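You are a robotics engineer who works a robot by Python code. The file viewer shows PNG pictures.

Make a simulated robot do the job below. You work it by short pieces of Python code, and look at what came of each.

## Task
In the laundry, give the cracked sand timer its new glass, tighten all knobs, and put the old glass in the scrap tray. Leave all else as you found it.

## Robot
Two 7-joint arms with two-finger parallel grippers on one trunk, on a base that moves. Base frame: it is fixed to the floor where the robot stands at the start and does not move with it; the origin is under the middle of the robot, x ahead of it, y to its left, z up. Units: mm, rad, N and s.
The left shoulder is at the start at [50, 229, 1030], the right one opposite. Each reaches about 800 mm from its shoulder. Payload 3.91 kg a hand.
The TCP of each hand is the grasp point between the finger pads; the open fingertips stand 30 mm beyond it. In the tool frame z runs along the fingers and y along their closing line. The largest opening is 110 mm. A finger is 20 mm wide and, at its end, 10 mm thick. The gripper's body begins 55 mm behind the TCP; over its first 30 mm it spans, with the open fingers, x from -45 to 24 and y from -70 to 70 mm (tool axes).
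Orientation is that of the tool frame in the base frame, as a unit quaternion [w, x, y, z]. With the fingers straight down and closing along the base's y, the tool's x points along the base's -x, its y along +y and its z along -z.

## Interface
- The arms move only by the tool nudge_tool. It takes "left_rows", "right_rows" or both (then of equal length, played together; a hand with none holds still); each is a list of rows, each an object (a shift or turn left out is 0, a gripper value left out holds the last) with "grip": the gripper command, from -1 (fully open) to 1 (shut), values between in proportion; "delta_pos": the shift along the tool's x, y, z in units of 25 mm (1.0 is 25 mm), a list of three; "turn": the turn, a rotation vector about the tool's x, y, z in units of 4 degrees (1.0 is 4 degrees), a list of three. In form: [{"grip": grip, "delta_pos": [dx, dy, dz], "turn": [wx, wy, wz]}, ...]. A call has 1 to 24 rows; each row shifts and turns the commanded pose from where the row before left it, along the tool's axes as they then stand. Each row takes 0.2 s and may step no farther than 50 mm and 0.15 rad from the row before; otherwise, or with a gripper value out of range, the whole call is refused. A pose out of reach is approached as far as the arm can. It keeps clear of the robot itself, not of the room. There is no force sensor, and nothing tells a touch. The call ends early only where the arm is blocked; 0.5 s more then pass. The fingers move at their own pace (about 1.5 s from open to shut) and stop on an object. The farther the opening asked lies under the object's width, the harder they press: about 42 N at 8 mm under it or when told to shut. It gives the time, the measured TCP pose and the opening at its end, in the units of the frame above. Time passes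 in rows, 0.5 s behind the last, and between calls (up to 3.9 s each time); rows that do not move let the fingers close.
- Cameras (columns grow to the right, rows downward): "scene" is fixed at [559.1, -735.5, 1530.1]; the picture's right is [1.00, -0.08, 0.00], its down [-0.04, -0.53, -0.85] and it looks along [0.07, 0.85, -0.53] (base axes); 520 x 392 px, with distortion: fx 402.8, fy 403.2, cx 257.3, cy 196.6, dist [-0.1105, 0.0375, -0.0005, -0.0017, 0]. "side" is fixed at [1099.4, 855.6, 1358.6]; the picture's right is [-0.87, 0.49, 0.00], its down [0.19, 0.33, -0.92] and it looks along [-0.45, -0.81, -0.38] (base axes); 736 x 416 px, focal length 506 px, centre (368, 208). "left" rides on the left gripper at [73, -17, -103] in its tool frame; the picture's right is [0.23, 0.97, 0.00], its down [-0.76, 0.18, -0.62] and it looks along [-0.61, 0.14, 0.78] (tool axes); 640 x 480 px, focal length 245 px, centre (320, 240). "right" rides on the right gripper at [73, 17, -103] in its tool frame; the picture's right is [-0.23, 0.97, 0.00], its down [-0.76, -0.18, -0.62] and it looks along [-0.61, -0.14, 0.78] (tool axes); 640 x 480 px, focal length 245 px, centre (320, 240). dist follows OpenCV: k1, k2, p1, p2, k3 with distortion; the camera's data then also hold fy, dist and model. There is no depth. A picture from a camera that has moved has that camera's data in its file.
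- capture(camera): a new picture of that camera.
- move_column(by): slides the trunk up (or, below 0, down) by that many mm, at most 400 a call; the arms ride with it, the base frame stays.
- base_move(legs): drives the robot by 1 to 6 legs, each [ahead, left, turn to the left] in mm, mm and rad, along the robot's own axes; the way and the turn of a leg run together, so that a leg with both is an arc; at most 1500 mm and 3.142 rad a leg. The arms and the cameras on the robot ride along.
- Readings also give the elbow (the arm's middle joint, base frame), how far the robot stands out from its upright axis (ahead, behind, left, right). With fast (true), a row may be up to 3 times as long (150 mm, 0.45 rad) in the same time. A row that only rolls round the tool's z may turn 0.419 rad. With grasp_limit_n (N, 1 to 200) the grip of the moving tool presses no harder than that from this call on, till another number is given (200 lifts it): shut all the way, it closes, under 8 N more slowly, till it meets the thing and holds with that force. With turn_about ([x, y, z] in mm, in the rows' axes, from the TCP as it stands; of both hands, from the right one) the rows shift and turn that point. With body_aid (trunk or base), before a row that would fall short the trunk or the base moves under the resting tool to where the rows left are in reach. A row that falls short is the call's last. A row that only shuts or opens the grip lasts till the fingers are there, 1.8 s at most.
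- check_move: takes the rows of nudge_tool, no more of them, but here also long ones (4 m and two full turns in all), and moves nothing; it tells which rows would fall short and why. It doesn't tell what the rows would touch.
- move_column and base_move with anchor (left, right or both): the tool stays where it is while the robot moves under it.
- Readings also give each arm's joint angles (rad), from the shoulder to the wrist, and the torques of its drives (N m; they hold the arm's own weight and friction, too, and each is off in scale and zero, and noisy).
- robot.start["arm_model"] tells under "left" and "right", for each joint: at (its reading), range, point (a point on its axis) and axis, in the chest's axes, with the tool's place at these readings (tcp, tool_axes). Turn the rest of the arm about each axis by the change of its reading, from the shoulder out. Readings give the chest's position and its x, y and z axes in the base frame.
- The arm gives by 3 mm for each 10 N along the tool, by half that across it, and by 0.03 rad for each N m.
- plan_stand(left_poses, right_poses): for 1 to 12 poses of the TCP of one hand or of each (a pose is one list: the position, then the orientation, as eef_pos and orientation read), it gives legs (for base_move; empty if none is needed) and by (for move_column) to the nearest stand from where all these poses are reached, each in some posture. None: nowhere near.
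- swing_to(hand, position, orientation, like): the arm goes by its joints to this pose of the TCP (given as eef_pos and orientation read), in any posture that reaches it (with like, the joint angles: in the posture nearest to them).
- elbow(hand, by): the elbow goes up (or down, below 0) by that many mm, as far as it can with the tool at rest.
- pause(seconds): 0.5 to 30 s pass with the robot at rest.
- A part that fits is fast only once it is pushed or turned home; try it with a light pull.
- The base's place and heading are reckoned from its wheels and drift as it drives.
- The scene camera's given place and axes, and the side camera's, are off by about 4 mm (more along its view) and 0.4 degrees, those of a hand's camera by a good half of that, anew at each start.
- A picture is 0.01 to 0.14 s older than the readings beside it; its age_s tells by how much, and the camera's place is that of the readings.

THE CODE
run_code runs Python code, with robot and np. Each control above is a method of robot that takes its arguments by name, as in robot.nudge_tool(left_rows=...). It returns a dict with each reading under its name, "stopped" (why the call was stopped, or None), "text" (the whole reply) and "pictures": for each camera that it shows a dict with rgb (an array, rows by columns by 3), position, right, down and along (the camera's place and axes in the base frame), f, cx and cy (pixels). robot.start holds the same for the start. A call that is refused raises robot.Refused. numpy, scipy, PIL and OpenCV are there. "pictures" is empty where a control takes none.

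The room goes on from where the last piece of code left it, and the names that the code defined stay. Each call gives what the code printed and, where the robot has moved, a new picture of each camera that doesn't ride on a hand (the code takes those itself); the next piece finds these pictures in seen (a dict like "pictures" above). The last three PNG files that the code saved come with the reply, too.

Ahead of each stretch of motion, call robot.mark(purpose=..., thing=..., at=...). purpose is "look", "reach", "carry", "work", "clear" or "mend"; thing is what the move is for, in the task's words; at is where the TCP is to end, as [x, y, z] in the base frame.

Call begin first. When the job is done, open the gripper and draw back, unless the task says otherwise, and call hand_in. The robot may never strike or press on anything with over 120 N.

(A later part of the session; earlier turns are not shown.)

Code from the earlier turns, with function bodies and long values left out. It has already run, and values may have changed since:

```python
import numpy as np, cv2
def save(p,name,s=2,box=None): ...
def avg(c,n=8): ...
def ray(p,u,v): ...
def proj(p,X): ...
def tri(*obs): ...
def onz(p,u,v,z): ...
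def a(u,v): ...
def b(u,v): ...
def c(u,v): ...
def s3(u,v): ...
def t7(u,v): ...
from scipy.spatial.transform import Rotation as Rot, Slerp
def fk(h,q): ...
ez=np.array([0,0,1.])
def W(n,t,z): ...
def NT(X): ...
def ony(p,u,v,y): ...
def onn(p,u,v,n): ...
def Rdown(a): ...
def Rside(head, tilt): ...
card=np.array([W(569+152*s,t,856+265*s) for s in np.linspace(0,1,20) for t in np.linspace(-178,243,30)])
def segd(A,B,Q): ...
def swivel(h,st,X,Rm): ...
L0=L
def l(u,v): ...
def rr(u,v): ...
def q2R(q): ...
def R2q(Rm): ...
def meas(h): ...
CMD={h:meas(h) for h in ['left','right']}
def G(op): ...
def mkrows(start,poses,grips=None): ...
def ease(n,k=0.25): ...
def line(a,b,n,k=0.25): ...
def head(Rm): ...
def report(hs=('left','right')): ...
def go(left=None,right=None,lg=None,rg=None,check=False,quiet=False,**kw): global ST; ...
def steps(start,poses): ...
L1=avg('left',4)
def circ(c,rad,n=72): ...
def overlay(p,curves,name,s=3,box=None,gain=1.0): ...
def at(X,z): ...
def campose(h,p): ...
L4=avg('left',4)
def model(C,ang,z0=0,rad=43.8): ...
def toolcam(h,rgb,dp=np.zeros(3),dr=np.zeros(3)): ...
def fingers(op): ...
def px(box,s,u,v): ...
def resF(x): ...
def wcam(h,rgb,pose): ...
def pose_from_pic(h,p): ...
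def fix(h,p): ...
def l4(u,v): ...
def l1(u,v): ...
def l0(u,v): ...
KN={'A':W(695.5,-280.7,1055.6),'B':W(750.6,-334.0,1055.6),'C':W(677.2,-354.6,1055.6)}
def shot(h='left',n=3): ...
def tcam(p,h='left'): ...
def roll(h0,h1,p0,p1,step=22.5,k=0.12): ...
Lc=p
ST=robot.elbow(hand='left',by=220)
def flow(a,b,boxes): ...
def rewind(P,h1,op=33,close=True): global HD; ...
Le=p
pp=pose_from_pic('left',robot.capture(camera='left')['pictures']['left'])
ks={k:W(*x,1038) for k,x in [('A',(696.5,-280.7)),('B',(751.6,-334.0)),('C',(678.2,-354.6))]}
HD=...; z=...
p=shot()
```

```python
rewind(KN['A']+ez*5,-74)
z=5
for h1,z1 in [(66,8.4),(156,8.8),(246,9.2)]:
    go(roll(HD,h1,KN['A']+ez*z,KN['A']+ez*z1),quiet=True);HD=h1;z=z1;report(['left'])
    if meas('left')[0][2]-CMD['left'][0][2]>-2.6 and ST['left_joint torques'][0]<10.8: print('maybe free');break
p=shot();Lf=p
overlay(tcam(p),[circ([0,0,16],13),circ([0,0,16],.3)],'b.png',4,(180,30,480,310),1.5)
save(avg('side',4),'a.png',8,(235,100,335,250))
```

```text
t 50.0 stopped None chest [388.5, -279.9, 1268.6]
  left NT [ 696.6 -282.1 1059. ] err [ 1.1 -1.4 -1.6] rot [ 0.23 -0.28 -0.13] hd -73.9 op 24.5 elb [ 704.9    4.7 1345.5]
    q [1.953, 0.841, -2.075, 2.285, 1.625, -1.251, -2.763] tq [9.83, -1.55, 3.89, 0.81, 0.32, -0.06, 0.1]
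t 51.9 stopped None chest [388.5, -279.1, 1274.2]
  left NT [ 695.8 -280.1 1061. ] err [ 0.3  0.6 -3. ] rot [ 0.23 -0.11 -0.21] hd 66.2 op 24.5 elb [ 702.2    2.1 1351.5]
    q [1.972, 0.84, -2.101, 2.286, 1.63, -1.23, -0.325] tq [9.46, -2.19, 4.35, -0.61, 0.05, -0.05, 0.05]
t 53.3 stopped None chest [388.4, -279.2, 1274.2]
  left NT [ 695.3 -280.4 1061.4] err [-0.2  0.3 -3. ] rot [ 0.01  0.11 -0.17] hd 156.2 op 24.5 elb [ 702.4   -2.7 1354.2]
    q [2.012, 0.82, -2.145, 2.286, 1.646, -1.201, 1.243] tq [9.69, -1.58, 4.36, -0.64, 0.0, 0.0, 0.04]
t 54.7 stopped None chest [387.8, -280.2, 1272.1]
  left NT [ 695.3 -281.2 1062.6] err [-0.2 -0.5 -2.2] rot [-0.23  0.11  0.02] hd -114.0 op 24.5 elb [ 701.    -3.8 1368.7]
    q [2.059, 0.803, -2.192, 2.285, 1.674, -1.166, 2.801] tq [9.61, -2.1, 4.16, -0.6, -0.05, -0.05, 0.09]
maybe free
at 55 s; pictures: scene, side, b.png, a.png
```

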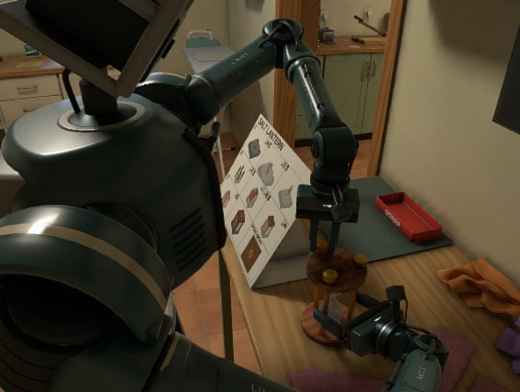

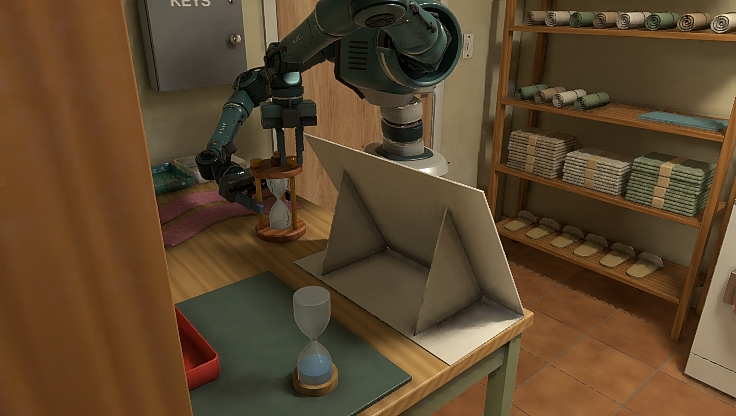

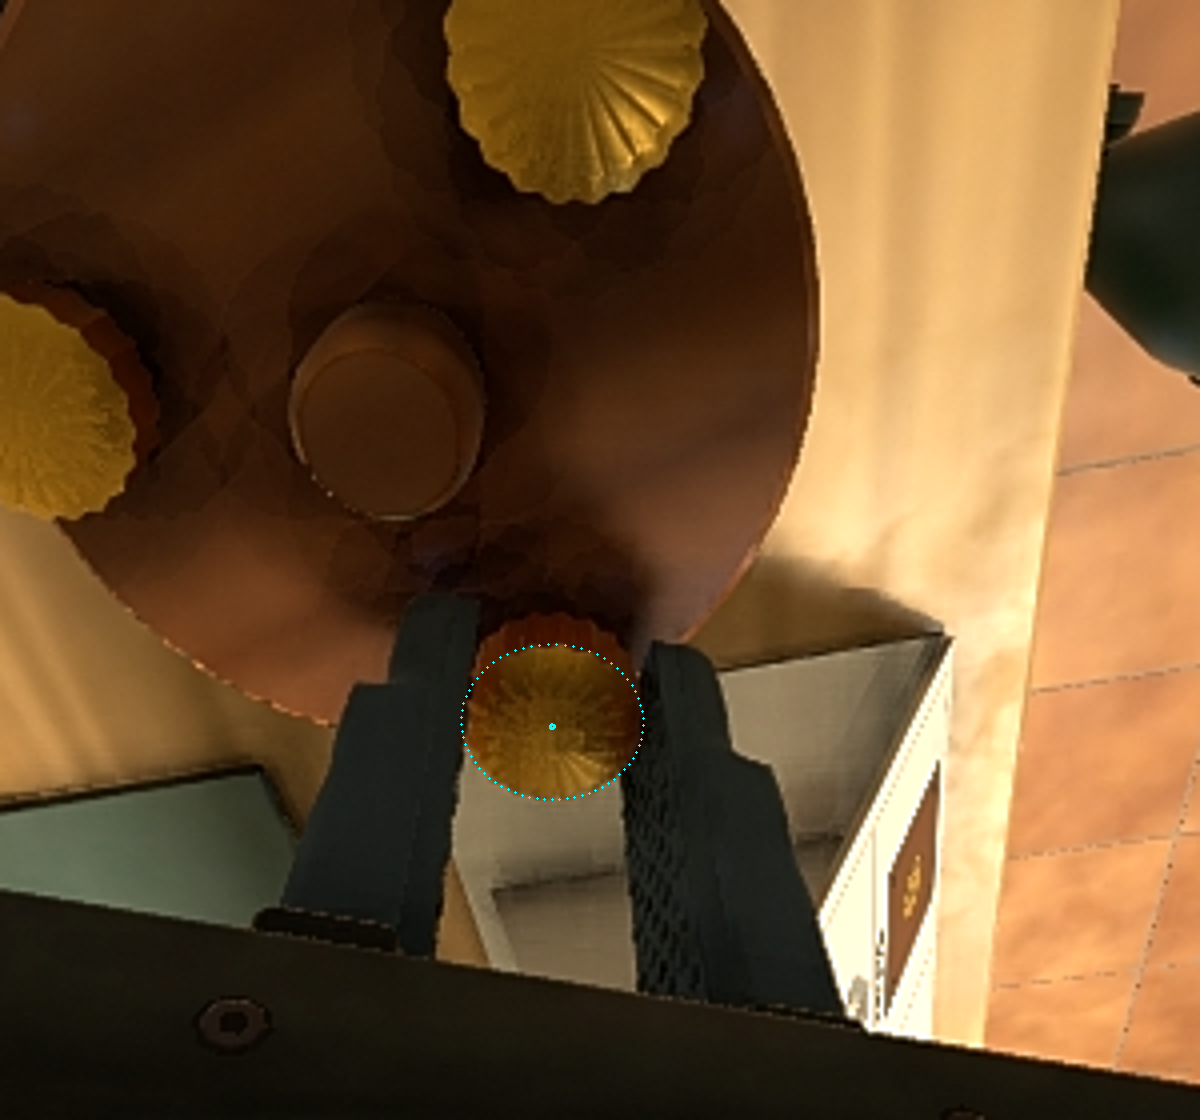

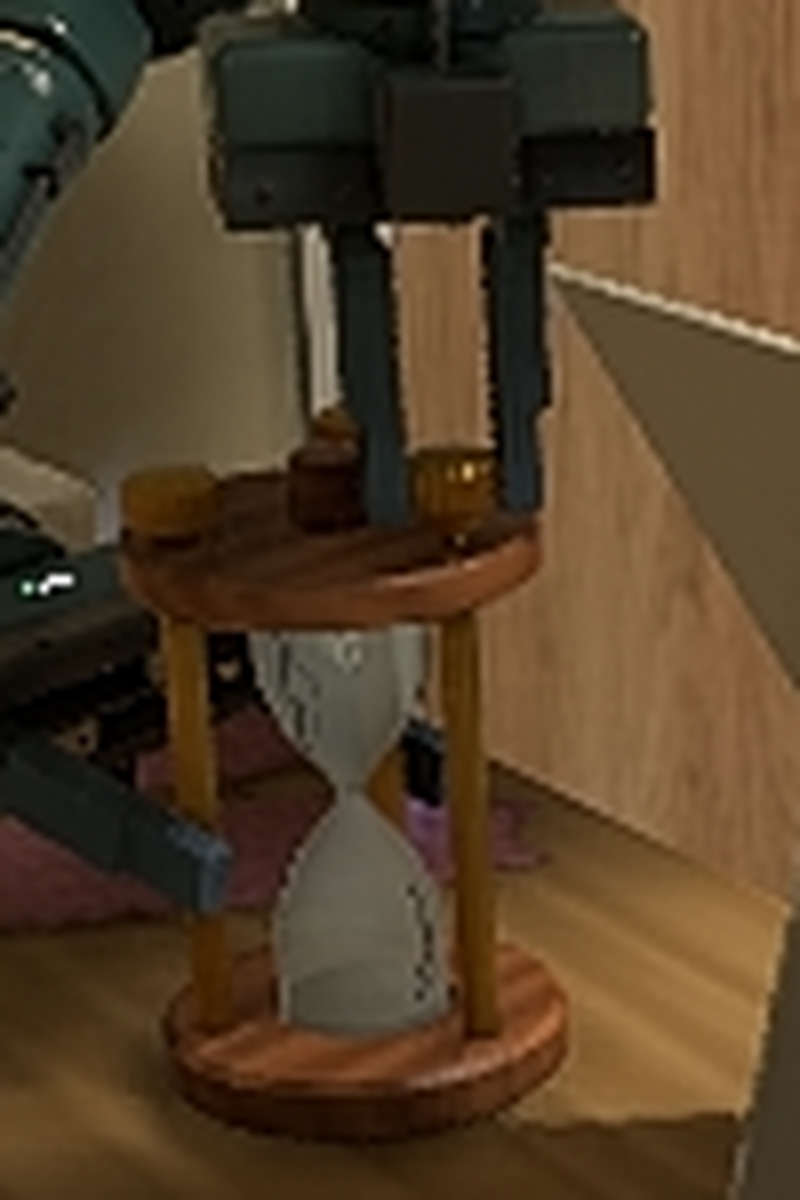

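```python
robot.mark(purpose='carry',thing='knob 1',at=[float(x) for x in W(850,-250,892)])
go(line(CMD['left'],(KN['A']+ez*36,Rdown(246-25)),5),quiet=True);HD=221;report(['left'])
Lg=shot();save(Lg,'b.png',2)
save(avg('side',4),'a.png',8,(235,100,335,250))
save(avg('scene',4),'c.png',8,(290,190,390,300))
```

```text
t 56.1 stopped None chest [387.8, -280.2, 1272.0]
  left NT [ 696.4 -280.3 1090.3] err [ 0.9  0.4 -1.3] rot [-0.1   0.21  0.15] hd -139.1 op 24.5 elb [ 691.8    5.6 1371.7]
    q [2.091, 0.836, -2.115, 2.288, 1.747, -1.243, 2.337] tq [9.44, -1.99, 4.5, -1.41, -0.01, -0.07, 0.01]
at 56 s; pictures: scene, side, b.png, a.png, c.png
```

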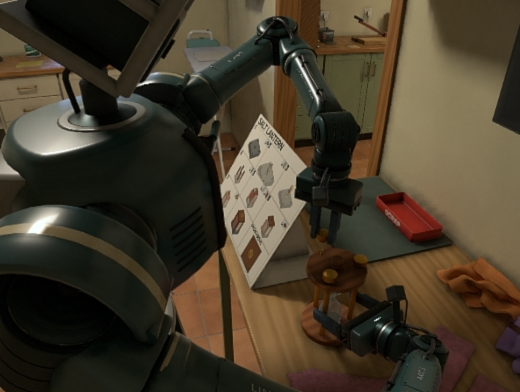

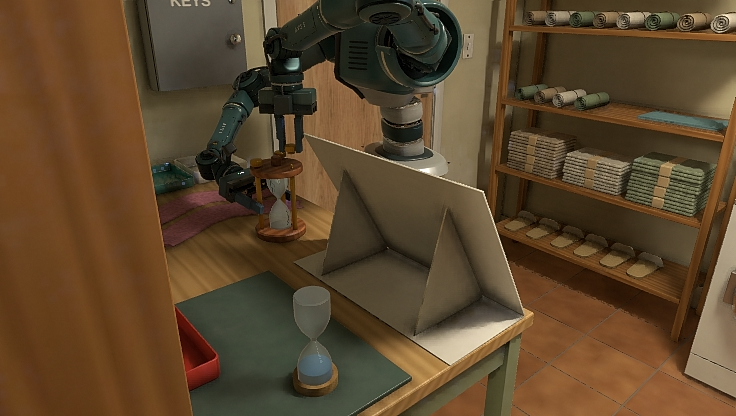

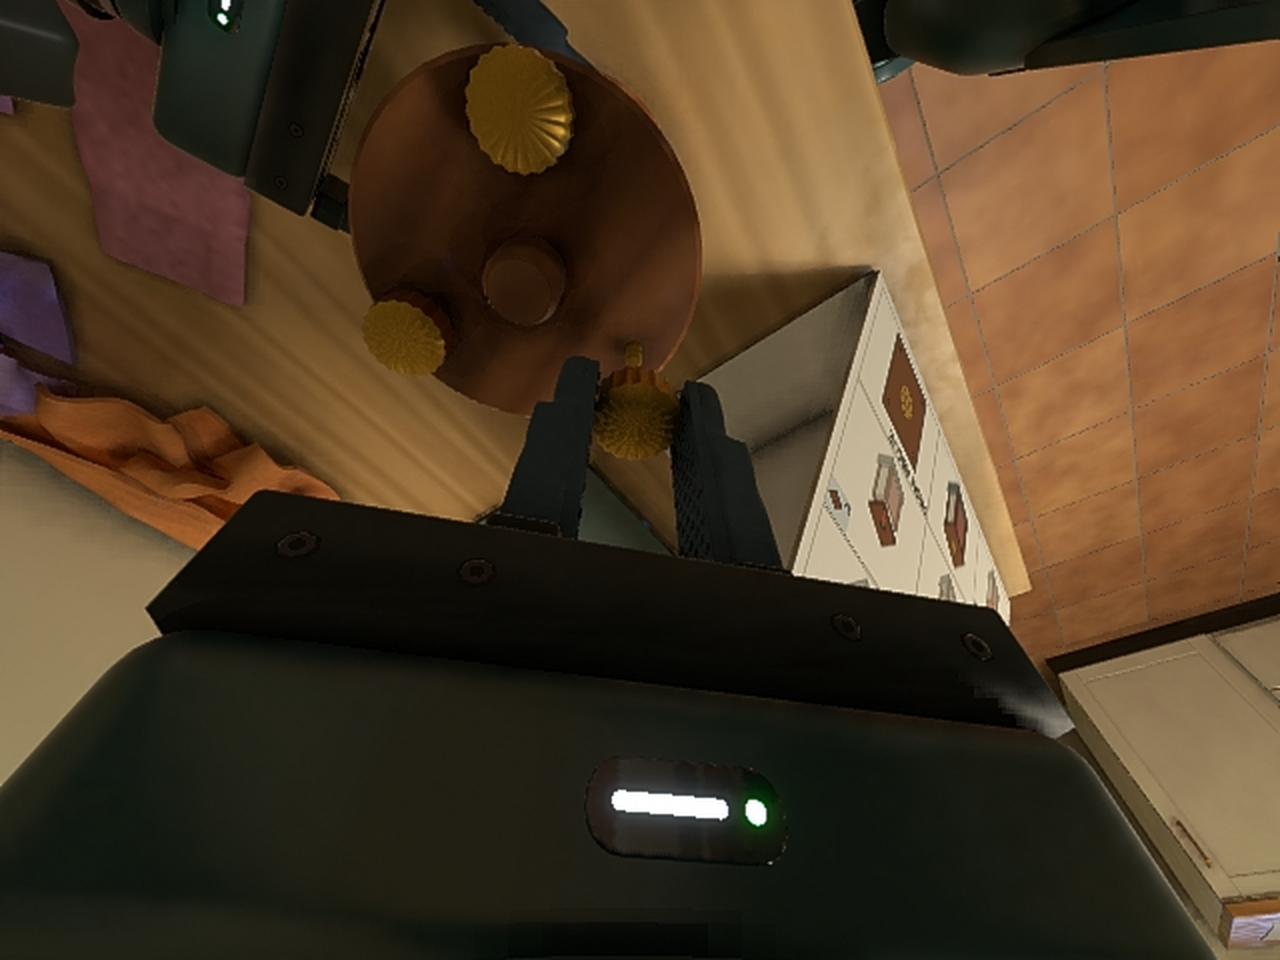

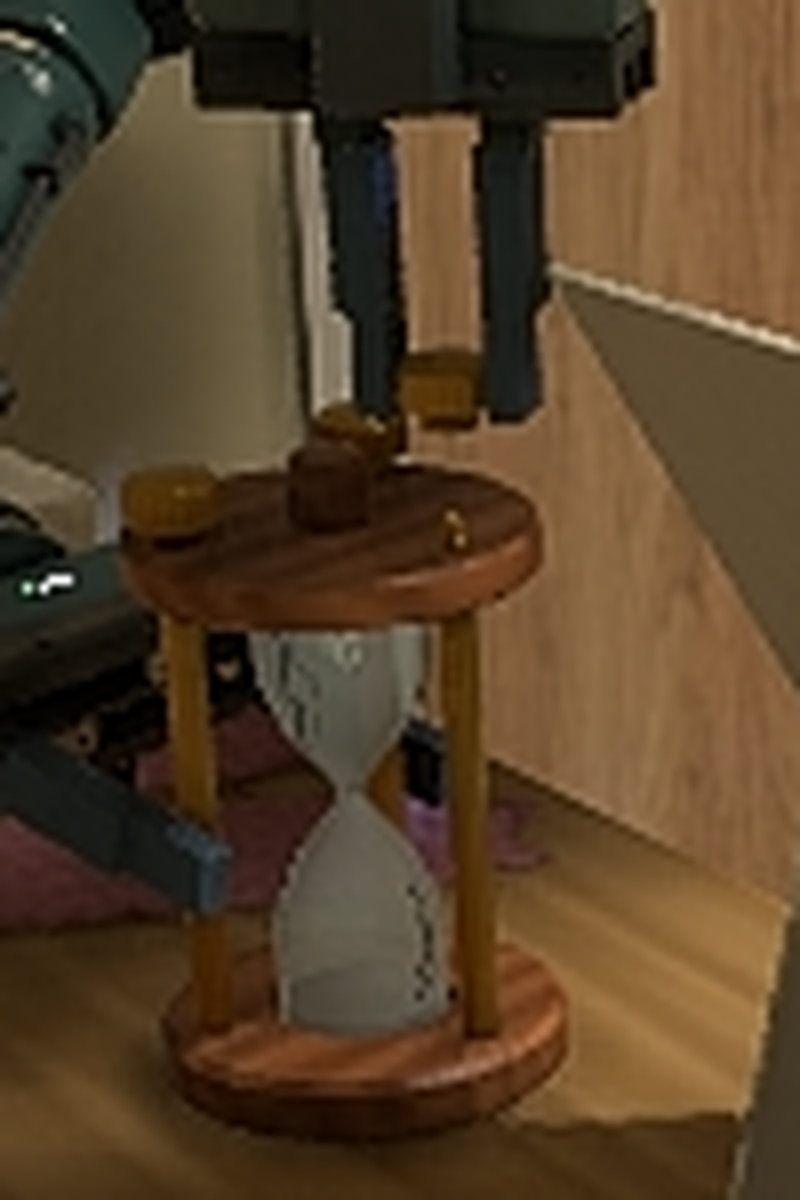

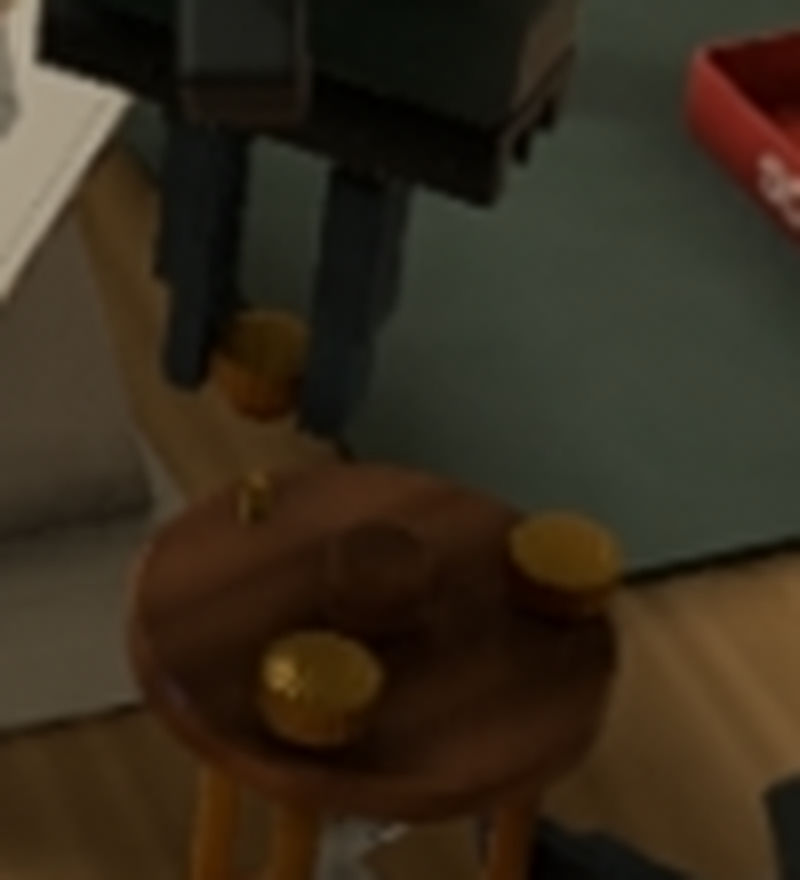

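```python
F0=fix('left',L0);F1=fix('left',L1);F4=fix('left',L4)
def T(*o):
    X,e=tri(*o);return NT(X),e
print('card base back',T((F0,764/2,249/2),(F4,190+148/4,578/4)))
print('card front',T((F0,783/2,46/2),(F1,457/2,276/2),(F4,190+566/4,893/4),(Lg,877/2,270/2)))
print('mat',T((F0,370+98/8,130+152/8),(Lc,180+263/4,30+779/4)))
print('sock',T((F0,598/2,381/2),(Lg,245/2,303/2)))
def chest():
    return np.array(ST['chest position']),np.array(ST['chest axes']).T
def chestR():
    a=ST['robot x, y, heading'][2];return Rot.from_euler('z',a).as_matrix()
def simik(h,poses,q=None):
    q=np.array(ST[h+'_joint angles'] if q is None else q,float);C=np.array(ST['chest position']);Rb=chestR();out=[]
    for X,Rm in poses:
        Xc=Rb.T@(X-C);Rc=Rb.T@Rm
        for it in range(6):
            p,Rq,_=fk(h,q);e=np.r_[(Xc-p)/300,Rot.from_matrix(Rc@Rq.T).as_rotvec()]
            J=np.zeros((6,7))
            for j in range(7):
                d=q.copy();d[j]+=1e-4;p2,R2,_=fk(h,d);J[:,j]=np.r_[(p2-p)/300,Rot.from_matrix(R2@Rq.T).as_rotvec()]/1e-4
            q=q+np.linalg.pinv(J)@e
        pts=fk(h,q)[2]@Rb.T+C;Sh,E,Wr=pts[1],pts[3],pts[5]
        out.append((q.copy(),NT(E),min(segd(Sh,E,card)-55,segd(E,Wr,card)-45,np.linalg.norm(card-E,axis=1).min()-65)))
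    return out
card=np.array([W(577+152*s,t,860+265*s) for s in np.linspace(0,1,20) for t in np.linspace(-175,246,30)])
from scipy.interpolate import CubicSpline,PchipInterpolator
def curve(pts,h0,h1,n=None,k=0.2,vmax=32,hk=0.12):
    pts=np.array(pts,float)
    # rounded polyline (Chaikin)
    for it in range(4):
        new=[pts[0]]
        for i in range(len(pts)-1):
            a_,b_=pts[i],pts[i+1]
            if i>0:new.append(a_*.75+b_*.25)
            if i<len(pts)-2:new.append(a_*.25+b_*.75)
        new.append(pts[-1]);pts=np.array(new)
    d=np.r_[0,np.cumsum(np.linalg.norm(np.diff(pts,axis=0),axis=1))]
    if n is None:
        n=3
        while np.diff(np.r_[0,ease(n,k)]).max()*d[-1]>vmax or np.diff(np.r_[0,ease(n,hk)]).max()*abs(h1-h0)>8.4:n+=1
    return [(np.array([np.interp(s*d[-1],d,pts[:,j]) for j in range(3)]),Rdown(h0+(h1-h0)*s2)) for s,s2 in zip(ease(n,k),ease(n,hk))]
PK={'A':W(860,-255,895),'B':W(860,-305,895),'C':W(905,-280,895)}
lp=curve([CMD['left'][0],at(PK['A'],1092),at(PK['A'],960)],HD,100)
print(len(lp))
for o in simik('left',lp+[(PK['A'],Rdown(70))])[::2]:print(o[0].round(2),o[1],round(o[2]))
```

```text
card base back (array([ 771.4, -175.6,  854. ]), [1.5, 1.5])
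card front (array([ 579.3, -175.6,  860.8]), [1.3, 1.5, 1.6, 1.1])
mat (array([ 825.8, -173.9,  870.8]), [0.1, 0.1])
sock (array([ 939.5, -407. ,  853.7]), [0.2, 0.2])
16
[ 2.09  0.84 -2.11  2.27  1.75 -1.25  2.26] [ 692.1    6.7 1372.3] 138
[ 2.07  0.86 -2.1   2.18  1.76 -1.28  1.88] [ 692.2   10.9 1365.4] 134
[ 2.03  0.86 -2.09  2.05  1.77 -1.3   1.46] [ 694.4   11.4 1358.4] 133
[ 1.99  0.85 -2.08  1.9   1.77 -1.31  1.06] [ 699.3    7.2 1350.9] 135
[ 1.92  0.83 -2.07  1.77  1.76 -1.3   0.67] [ 7.0730e+02 -1.1000e+00  1.3392e+03] 131
[ 1.83  0.8  -2.08  1.69  1.72 -1.24  0.34] [ 715.1   -8.8 1321.4] 111
[ 1.75  0.78 -2.1   1.66  1.67 -1.17  0.06] [ 720.9  -15.3 1303. ] 86
[ 1.68  0.76 -2.11  1.63  1.63 -1.11 -0.22] [ 724.8  -21.2 1288.2] 69
[ 1.53  0.7  -2.13  1.51  1.57 -0.98 -0.81] [ 731.8  -39.5 1250.9] 34
at 56 s; pictures: none, as the robot has not moved
```

```python
go(lp,quiet=True);HD=100;report(['left'])
def clear_now():
    C=np.array(ST['chest position']);pts=fk('left',ST['left_joint angles'])[2]@chestR().T+C;Sh,E,Wr=pts[1],pts[3],pts[5]
    return round(min(segd(Sh,E,card)-55,segd(E,Wr,card)-45,np.linalg.norm(card-E,axis=1).min()-65))
print('clear',clear_now())
Lh=shot();save(Lh,'b.png',2)
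Rr=avg('right',3);save(Rr,'a.png',2)
```

```text
t 59.7 stopped None chest [388.4, -282.1, 1276.1]
  left NT [ 859.9 -255.   956.7] err [-0.1  0.  -3.3] rot [-0.16 -0.03  0.17] hd 99.8 op 24.5 elb [ 726.2  -22.4 1281.9]
    q [1.651, 0.761, -2.1, 1.614, 1.611, -1.093, -0.274] tq [13.03, -1.32, 4.86, -0.14, -0.16, 0.08, 0.09]
clear 65
at 60 s; pictures: scene, side, b.png, a.png
```

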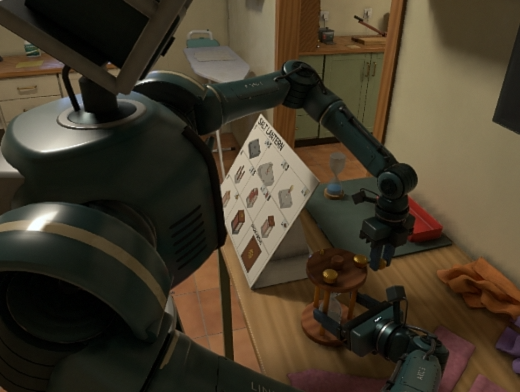

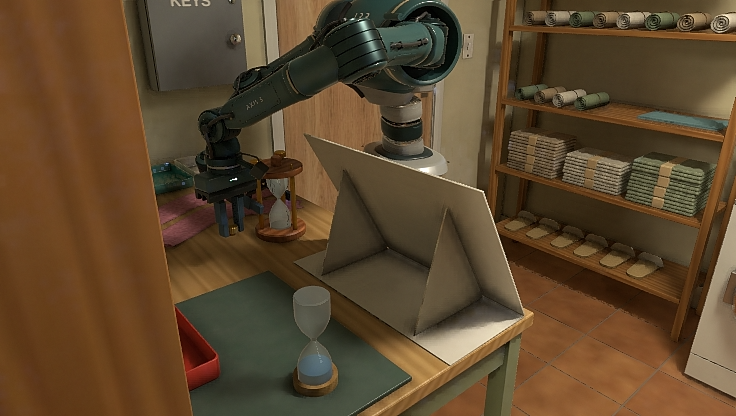

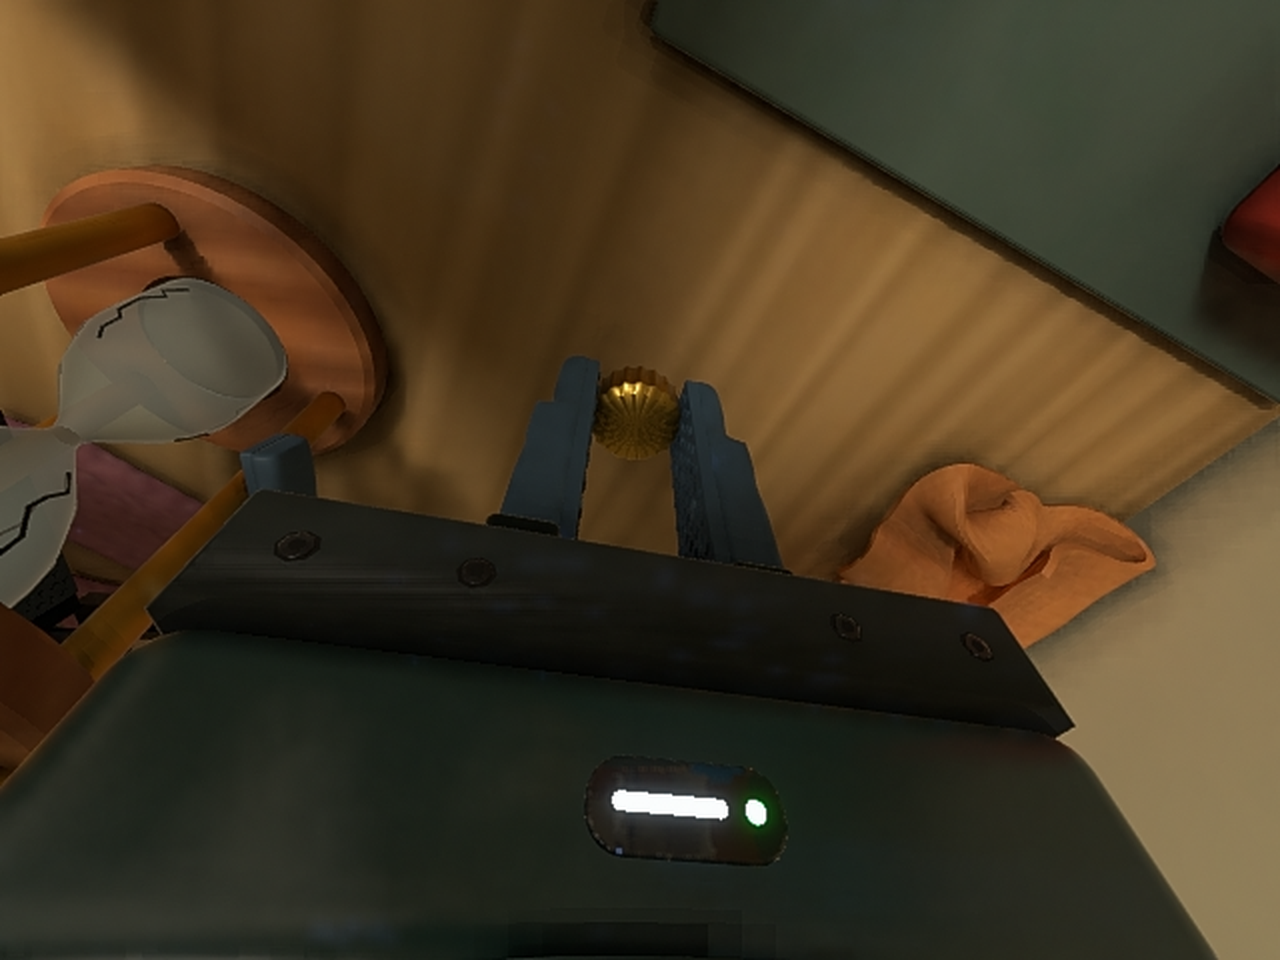

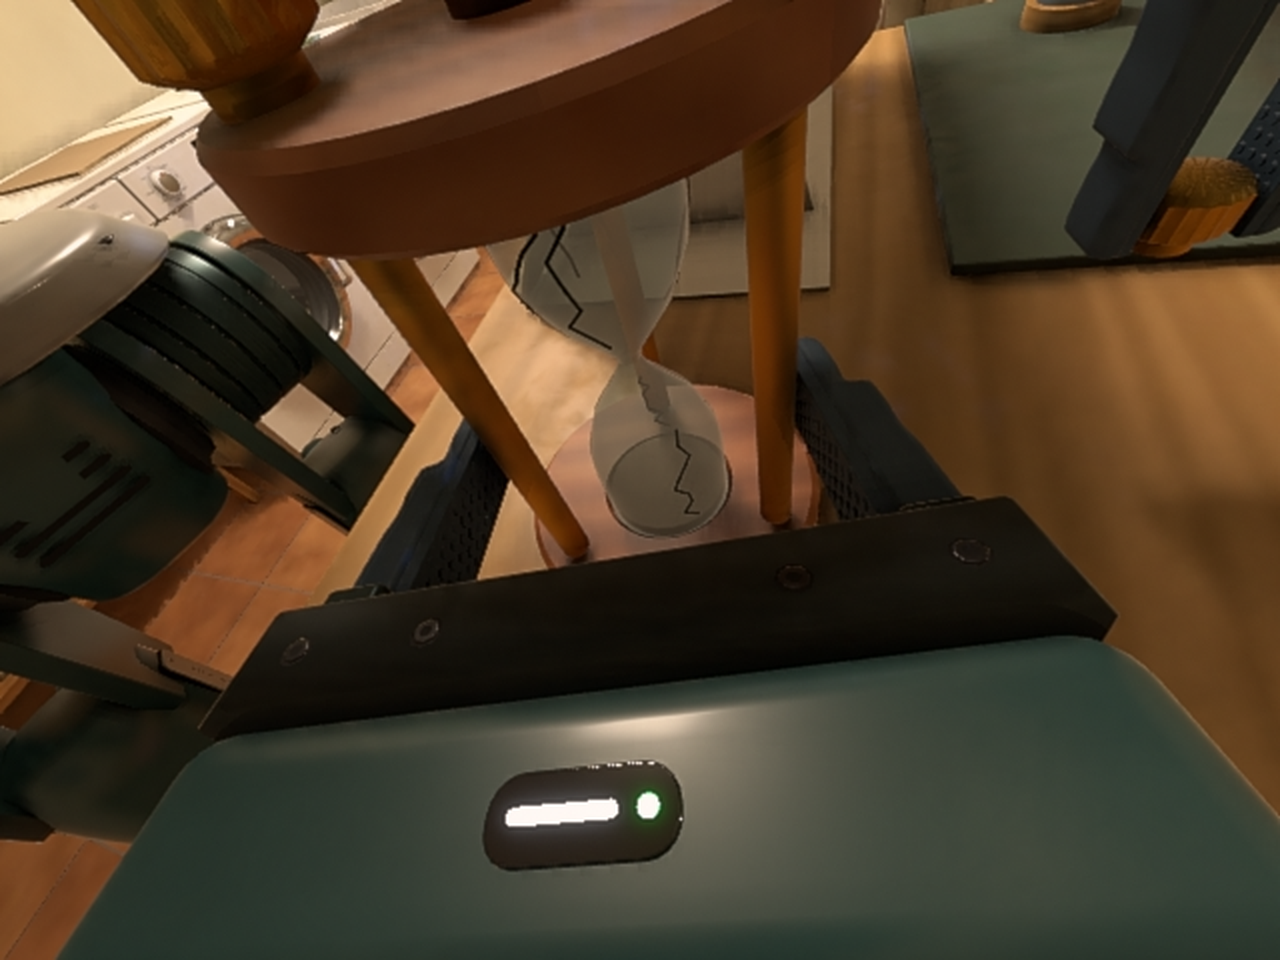

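```python
Cn=W(708.8,-323.1,0)
print('mat top corner',T((F0,370+98/8,130+152/8),(Lh,654/2,33/2)),T((Rr,953/2,267/2),(Lh,654/2,33/2)))
cu=[circ(at(Cn,873),58,150),circ(at(Cn,859),58,150),circ(at(ks['A'],873),5),circ(at(ks['B'],873),5),circ(at(Cn,873),24),circ(at(Cn,942),4)]
overlay(Lh,cu,'a.png',6,(0,70,210,260),1.5)
overlay(Rr,cu,'b.png',6,(250,160,430,300),1.2)
```

```text
mat top corner (array([ 830.4, -170.7,  857.4]), [0.2, 0.2]) (array([ 828.6, -170.5,  864.8]), [1.8, 1.8])
at 60 s; pictures: a.png, b.png
```

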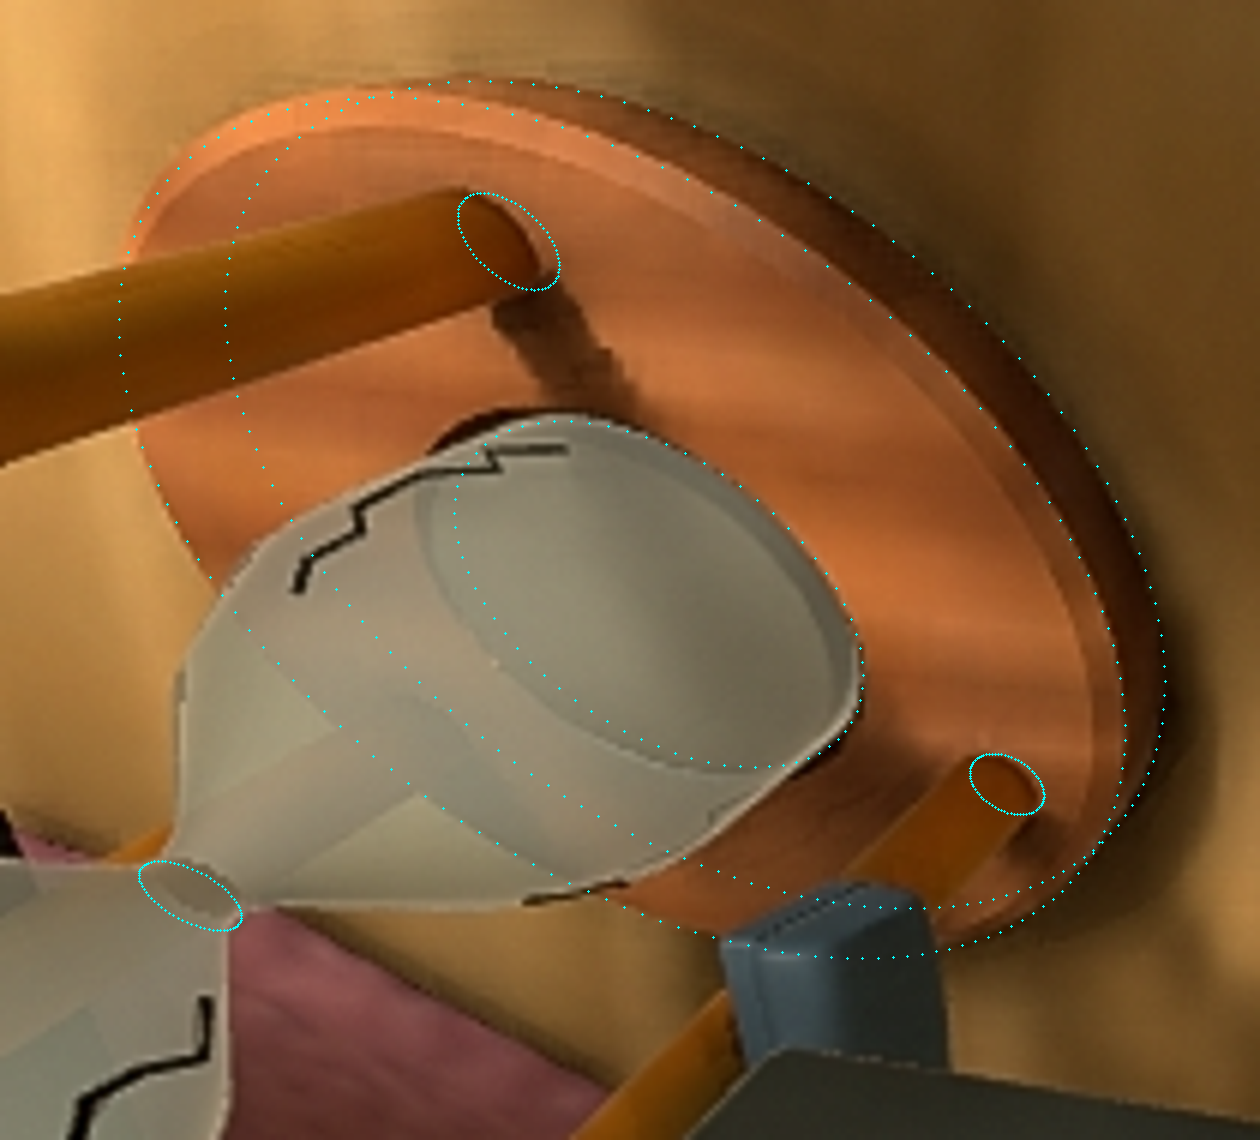

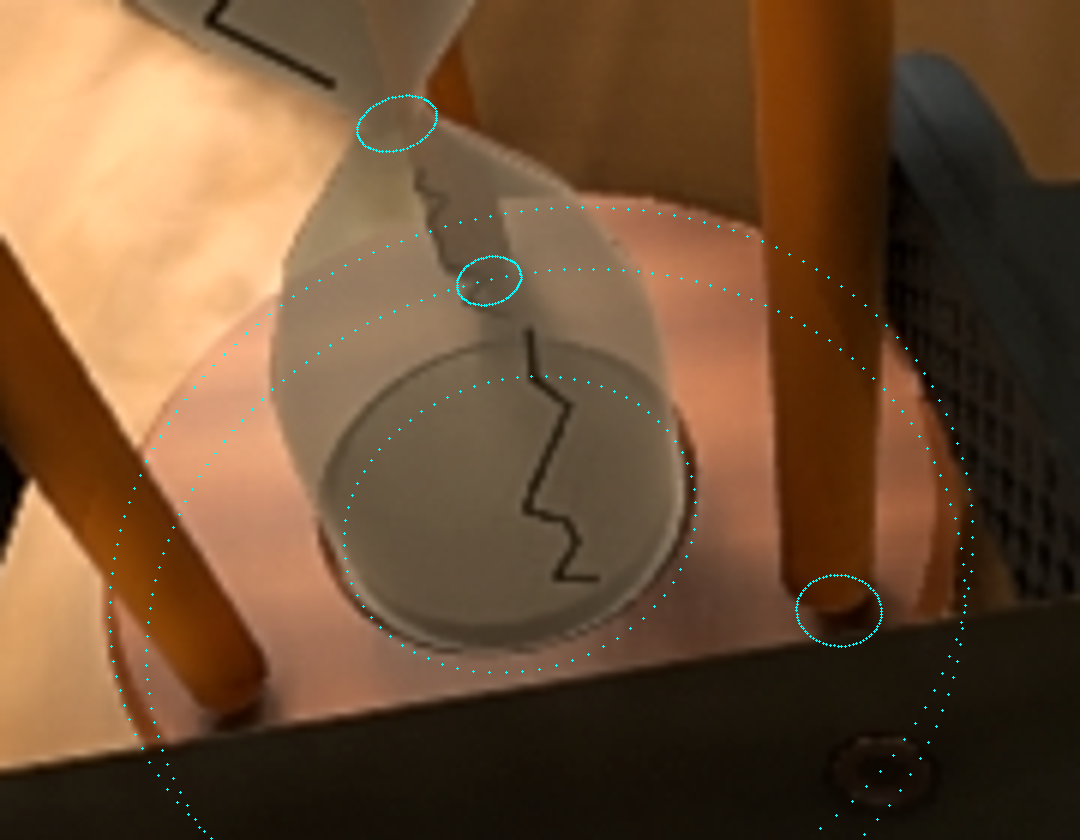

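```python
PK['A'][2]=893
go(curve([CMD['left'][0],PK['A']],HD,55,n=7),quiet=True);HD=55;report(['left']);print('clear',clear_now())
Rr=avg('right',3);save(Rr,'a.png',5,(440,120,640,300))
Li=shot();save(Li,'b.png',2)
save(avg('side',4),'c.png',6,(180,90,380,280))
```

```text
t 61.4 stopped None chest [387.0, -280.4, 1276.4]
  left NT [ 860.  -254.8  892.3] err [-0.   0.2 -0.7] rot [0.   0.   0.12] hd 54.9 op 24.5 elb [ 731.4  -41.3 1252.7]
    q [1.518, 0.691, -2.136, 1.496, 1.574, -0.97, -1.075] tq [12.0, -0.47, 3.83, -0.6, -0.11, -0.12, 0.0]
clear 34
at 61 s; pictures: scene, side, a.png, b.png, c.png
```

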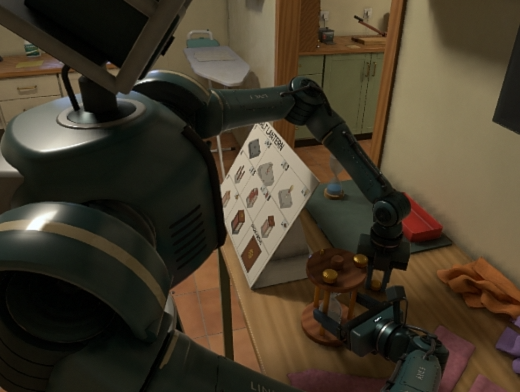

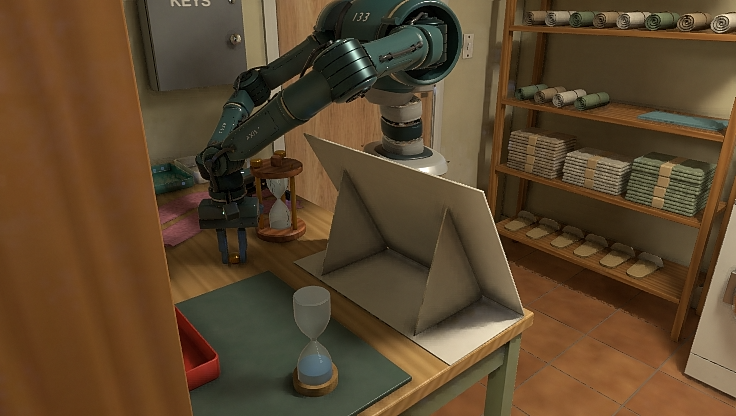

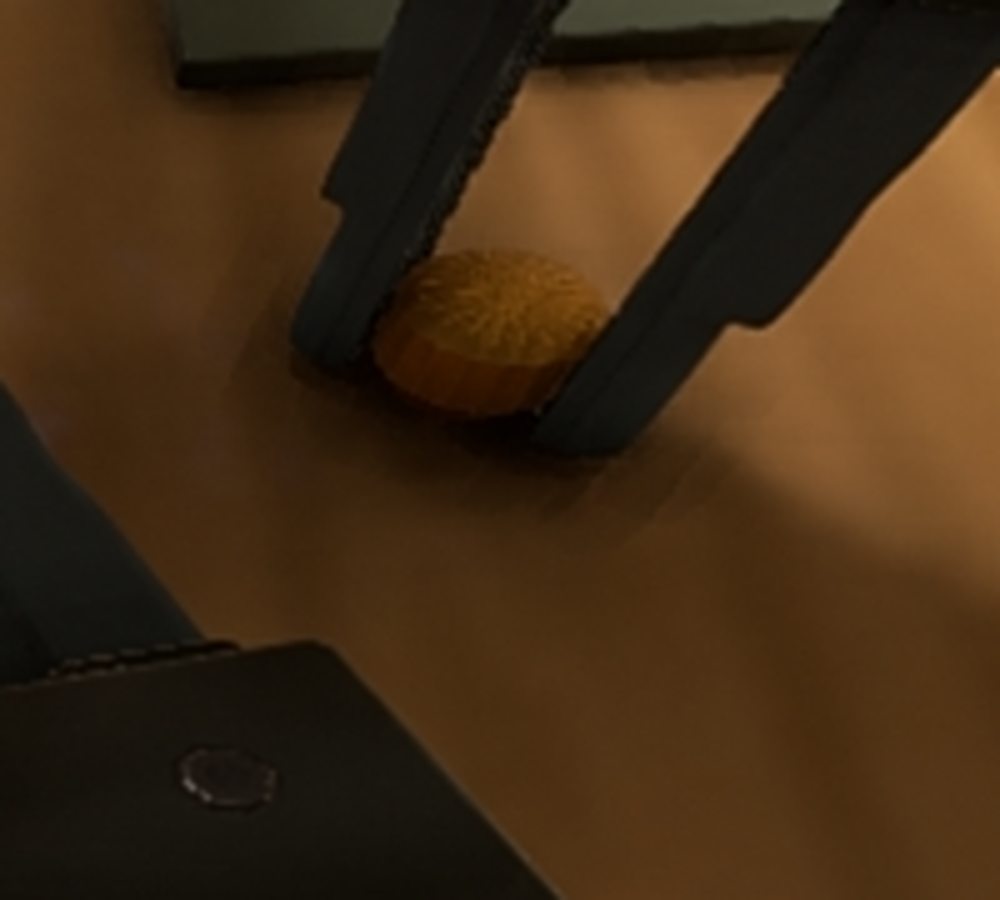

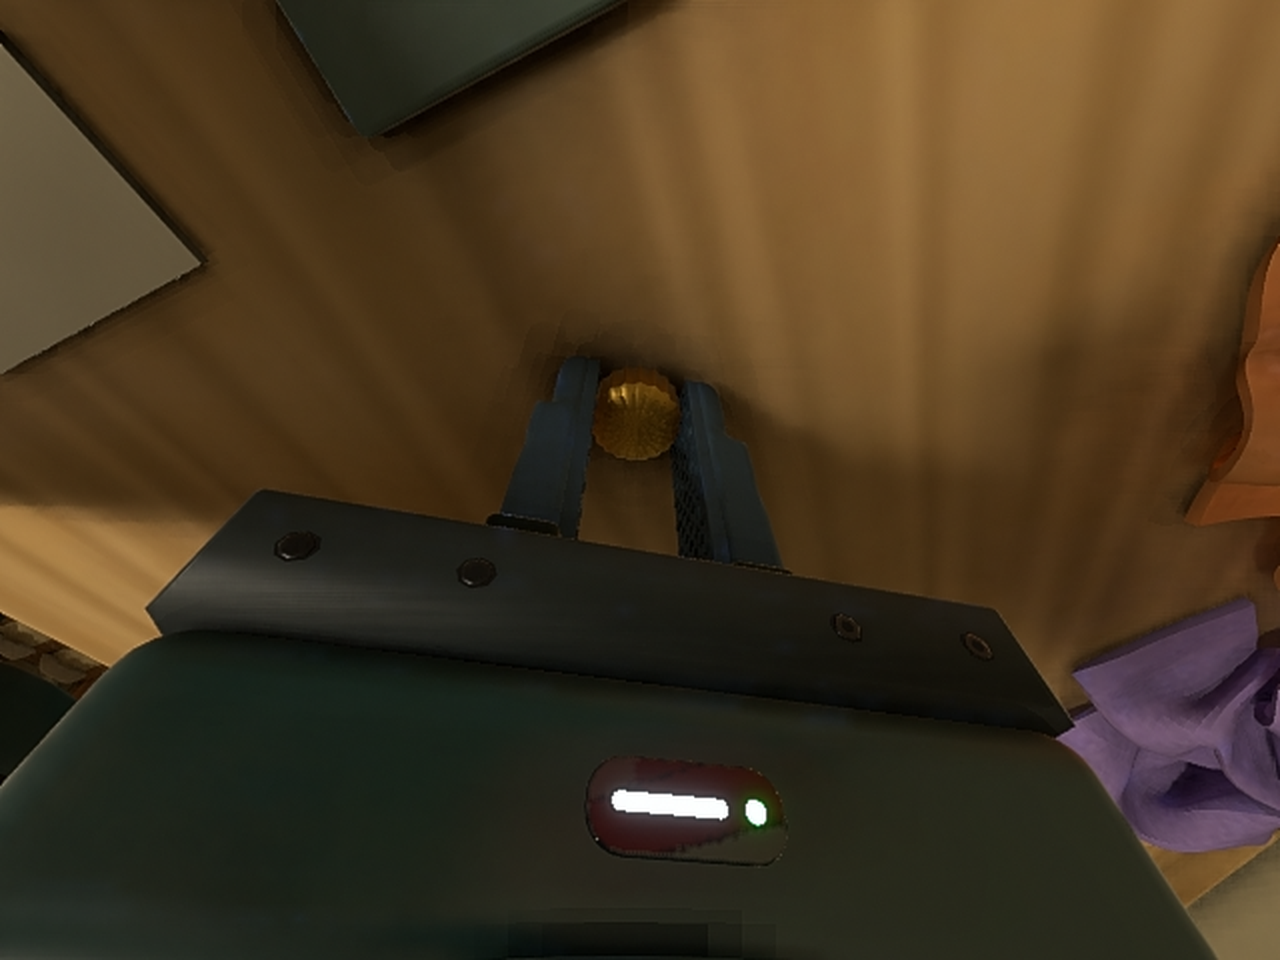

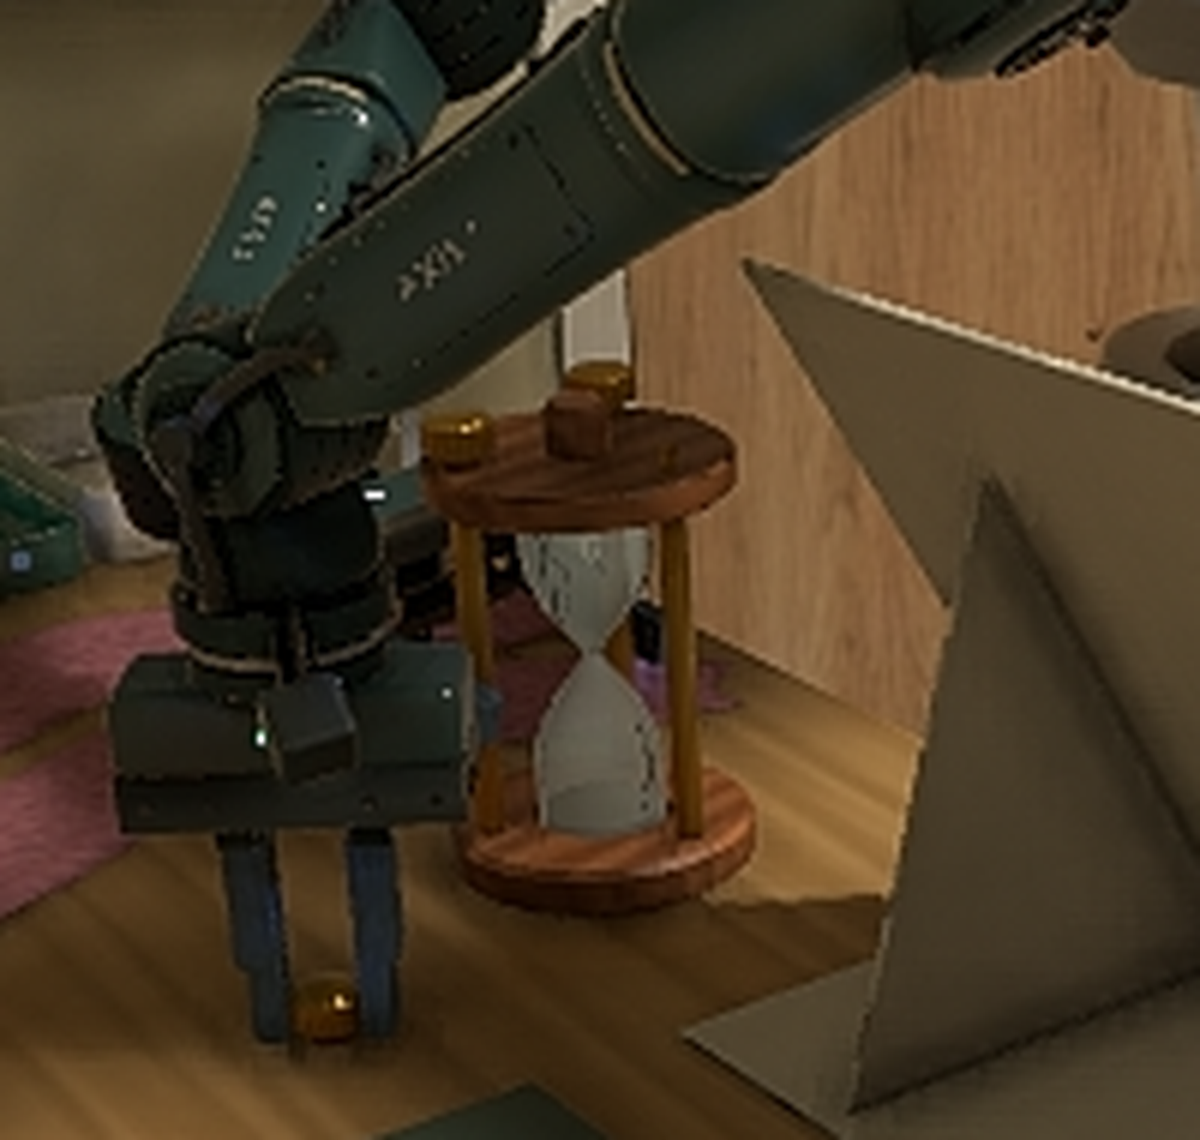

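```python
robot.mark(purpose='clear',thing='knob 1',at=[float(x) for x in PK['A']])
go([CMD['left']],lg=[G(34)],quiet=True);report(['left'])
p=shot();overlay(tcam(p),[circ([0,0,16],13),circ([0,0,16],.3)],'a.png',8,(250,180,400,310),1.8)
PKH={'A':55};PKP={'A':p}
robot.mark(purpose='reach',thing='knob 2',at=[float(x) for x in KN['B']])
lp=curve([CMD['left'][0],at(PK['A'],1110),at(KN['B'],1115),at(KN['B'],1088)],HD,-52)
print(len(lp),[round(o[2]) for o in simik('left',lp)])
go(lp,quiet=True);HD=-52;report(['left'])
p=shot();Lj=p
overlay(p,[circ(ks['B'],13),circ(ks['B'],.3),circ(ks['C'],13),circ(W(708.8,-323,1042),9)],'b.png',6,(230,130,440,310),1.5)
print(NT(pose_from_pic('left',robot.capture(camera='left')['pictures']['left'])[0]))
```

```text
t 61.9 stopped None chest [387.2, -280.3, 1276.2]
  left NT [ 861.1 -255.3  891. ] err [ 1.1 -0.3 -2. ] rot [0.   0.   0.19] hd 54.8 op 34.0 elb [ 733.5  -43.5 1249.1]
    q [1.513, 0.689, -2.136, 1.491, 1.573, -0.967, -1.077] tq [13.31, -0.54, 4.31, -0.01, -0.15, -0.01, 0.1]
14 [38, 47, 61, 75, 91, 109, 126, 142, 153, 156, 156, 156, 148, 141]
t 65.3 stopped None chest [389.2, -281.0, 1275.1]
  left NT [ 750.3 -335.1 1085.2] err [-0.3 -1.1 -2.8] rot [ 0.32 -0.12  0.06] hd -52.1 op 34.0 elb [ 727.   -42.8 1342.9]
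    q [1.873, 0.682, -1.923, 2.0, 1.719, -1.337, -2.494] tq [11.8, -0.74, 5.1, -0.96, -0.09, 0.0, 0.09]
[ 749.6 -333.7 1084.9]
at 65 s; pictures: scene, side, a.png, b.png
```

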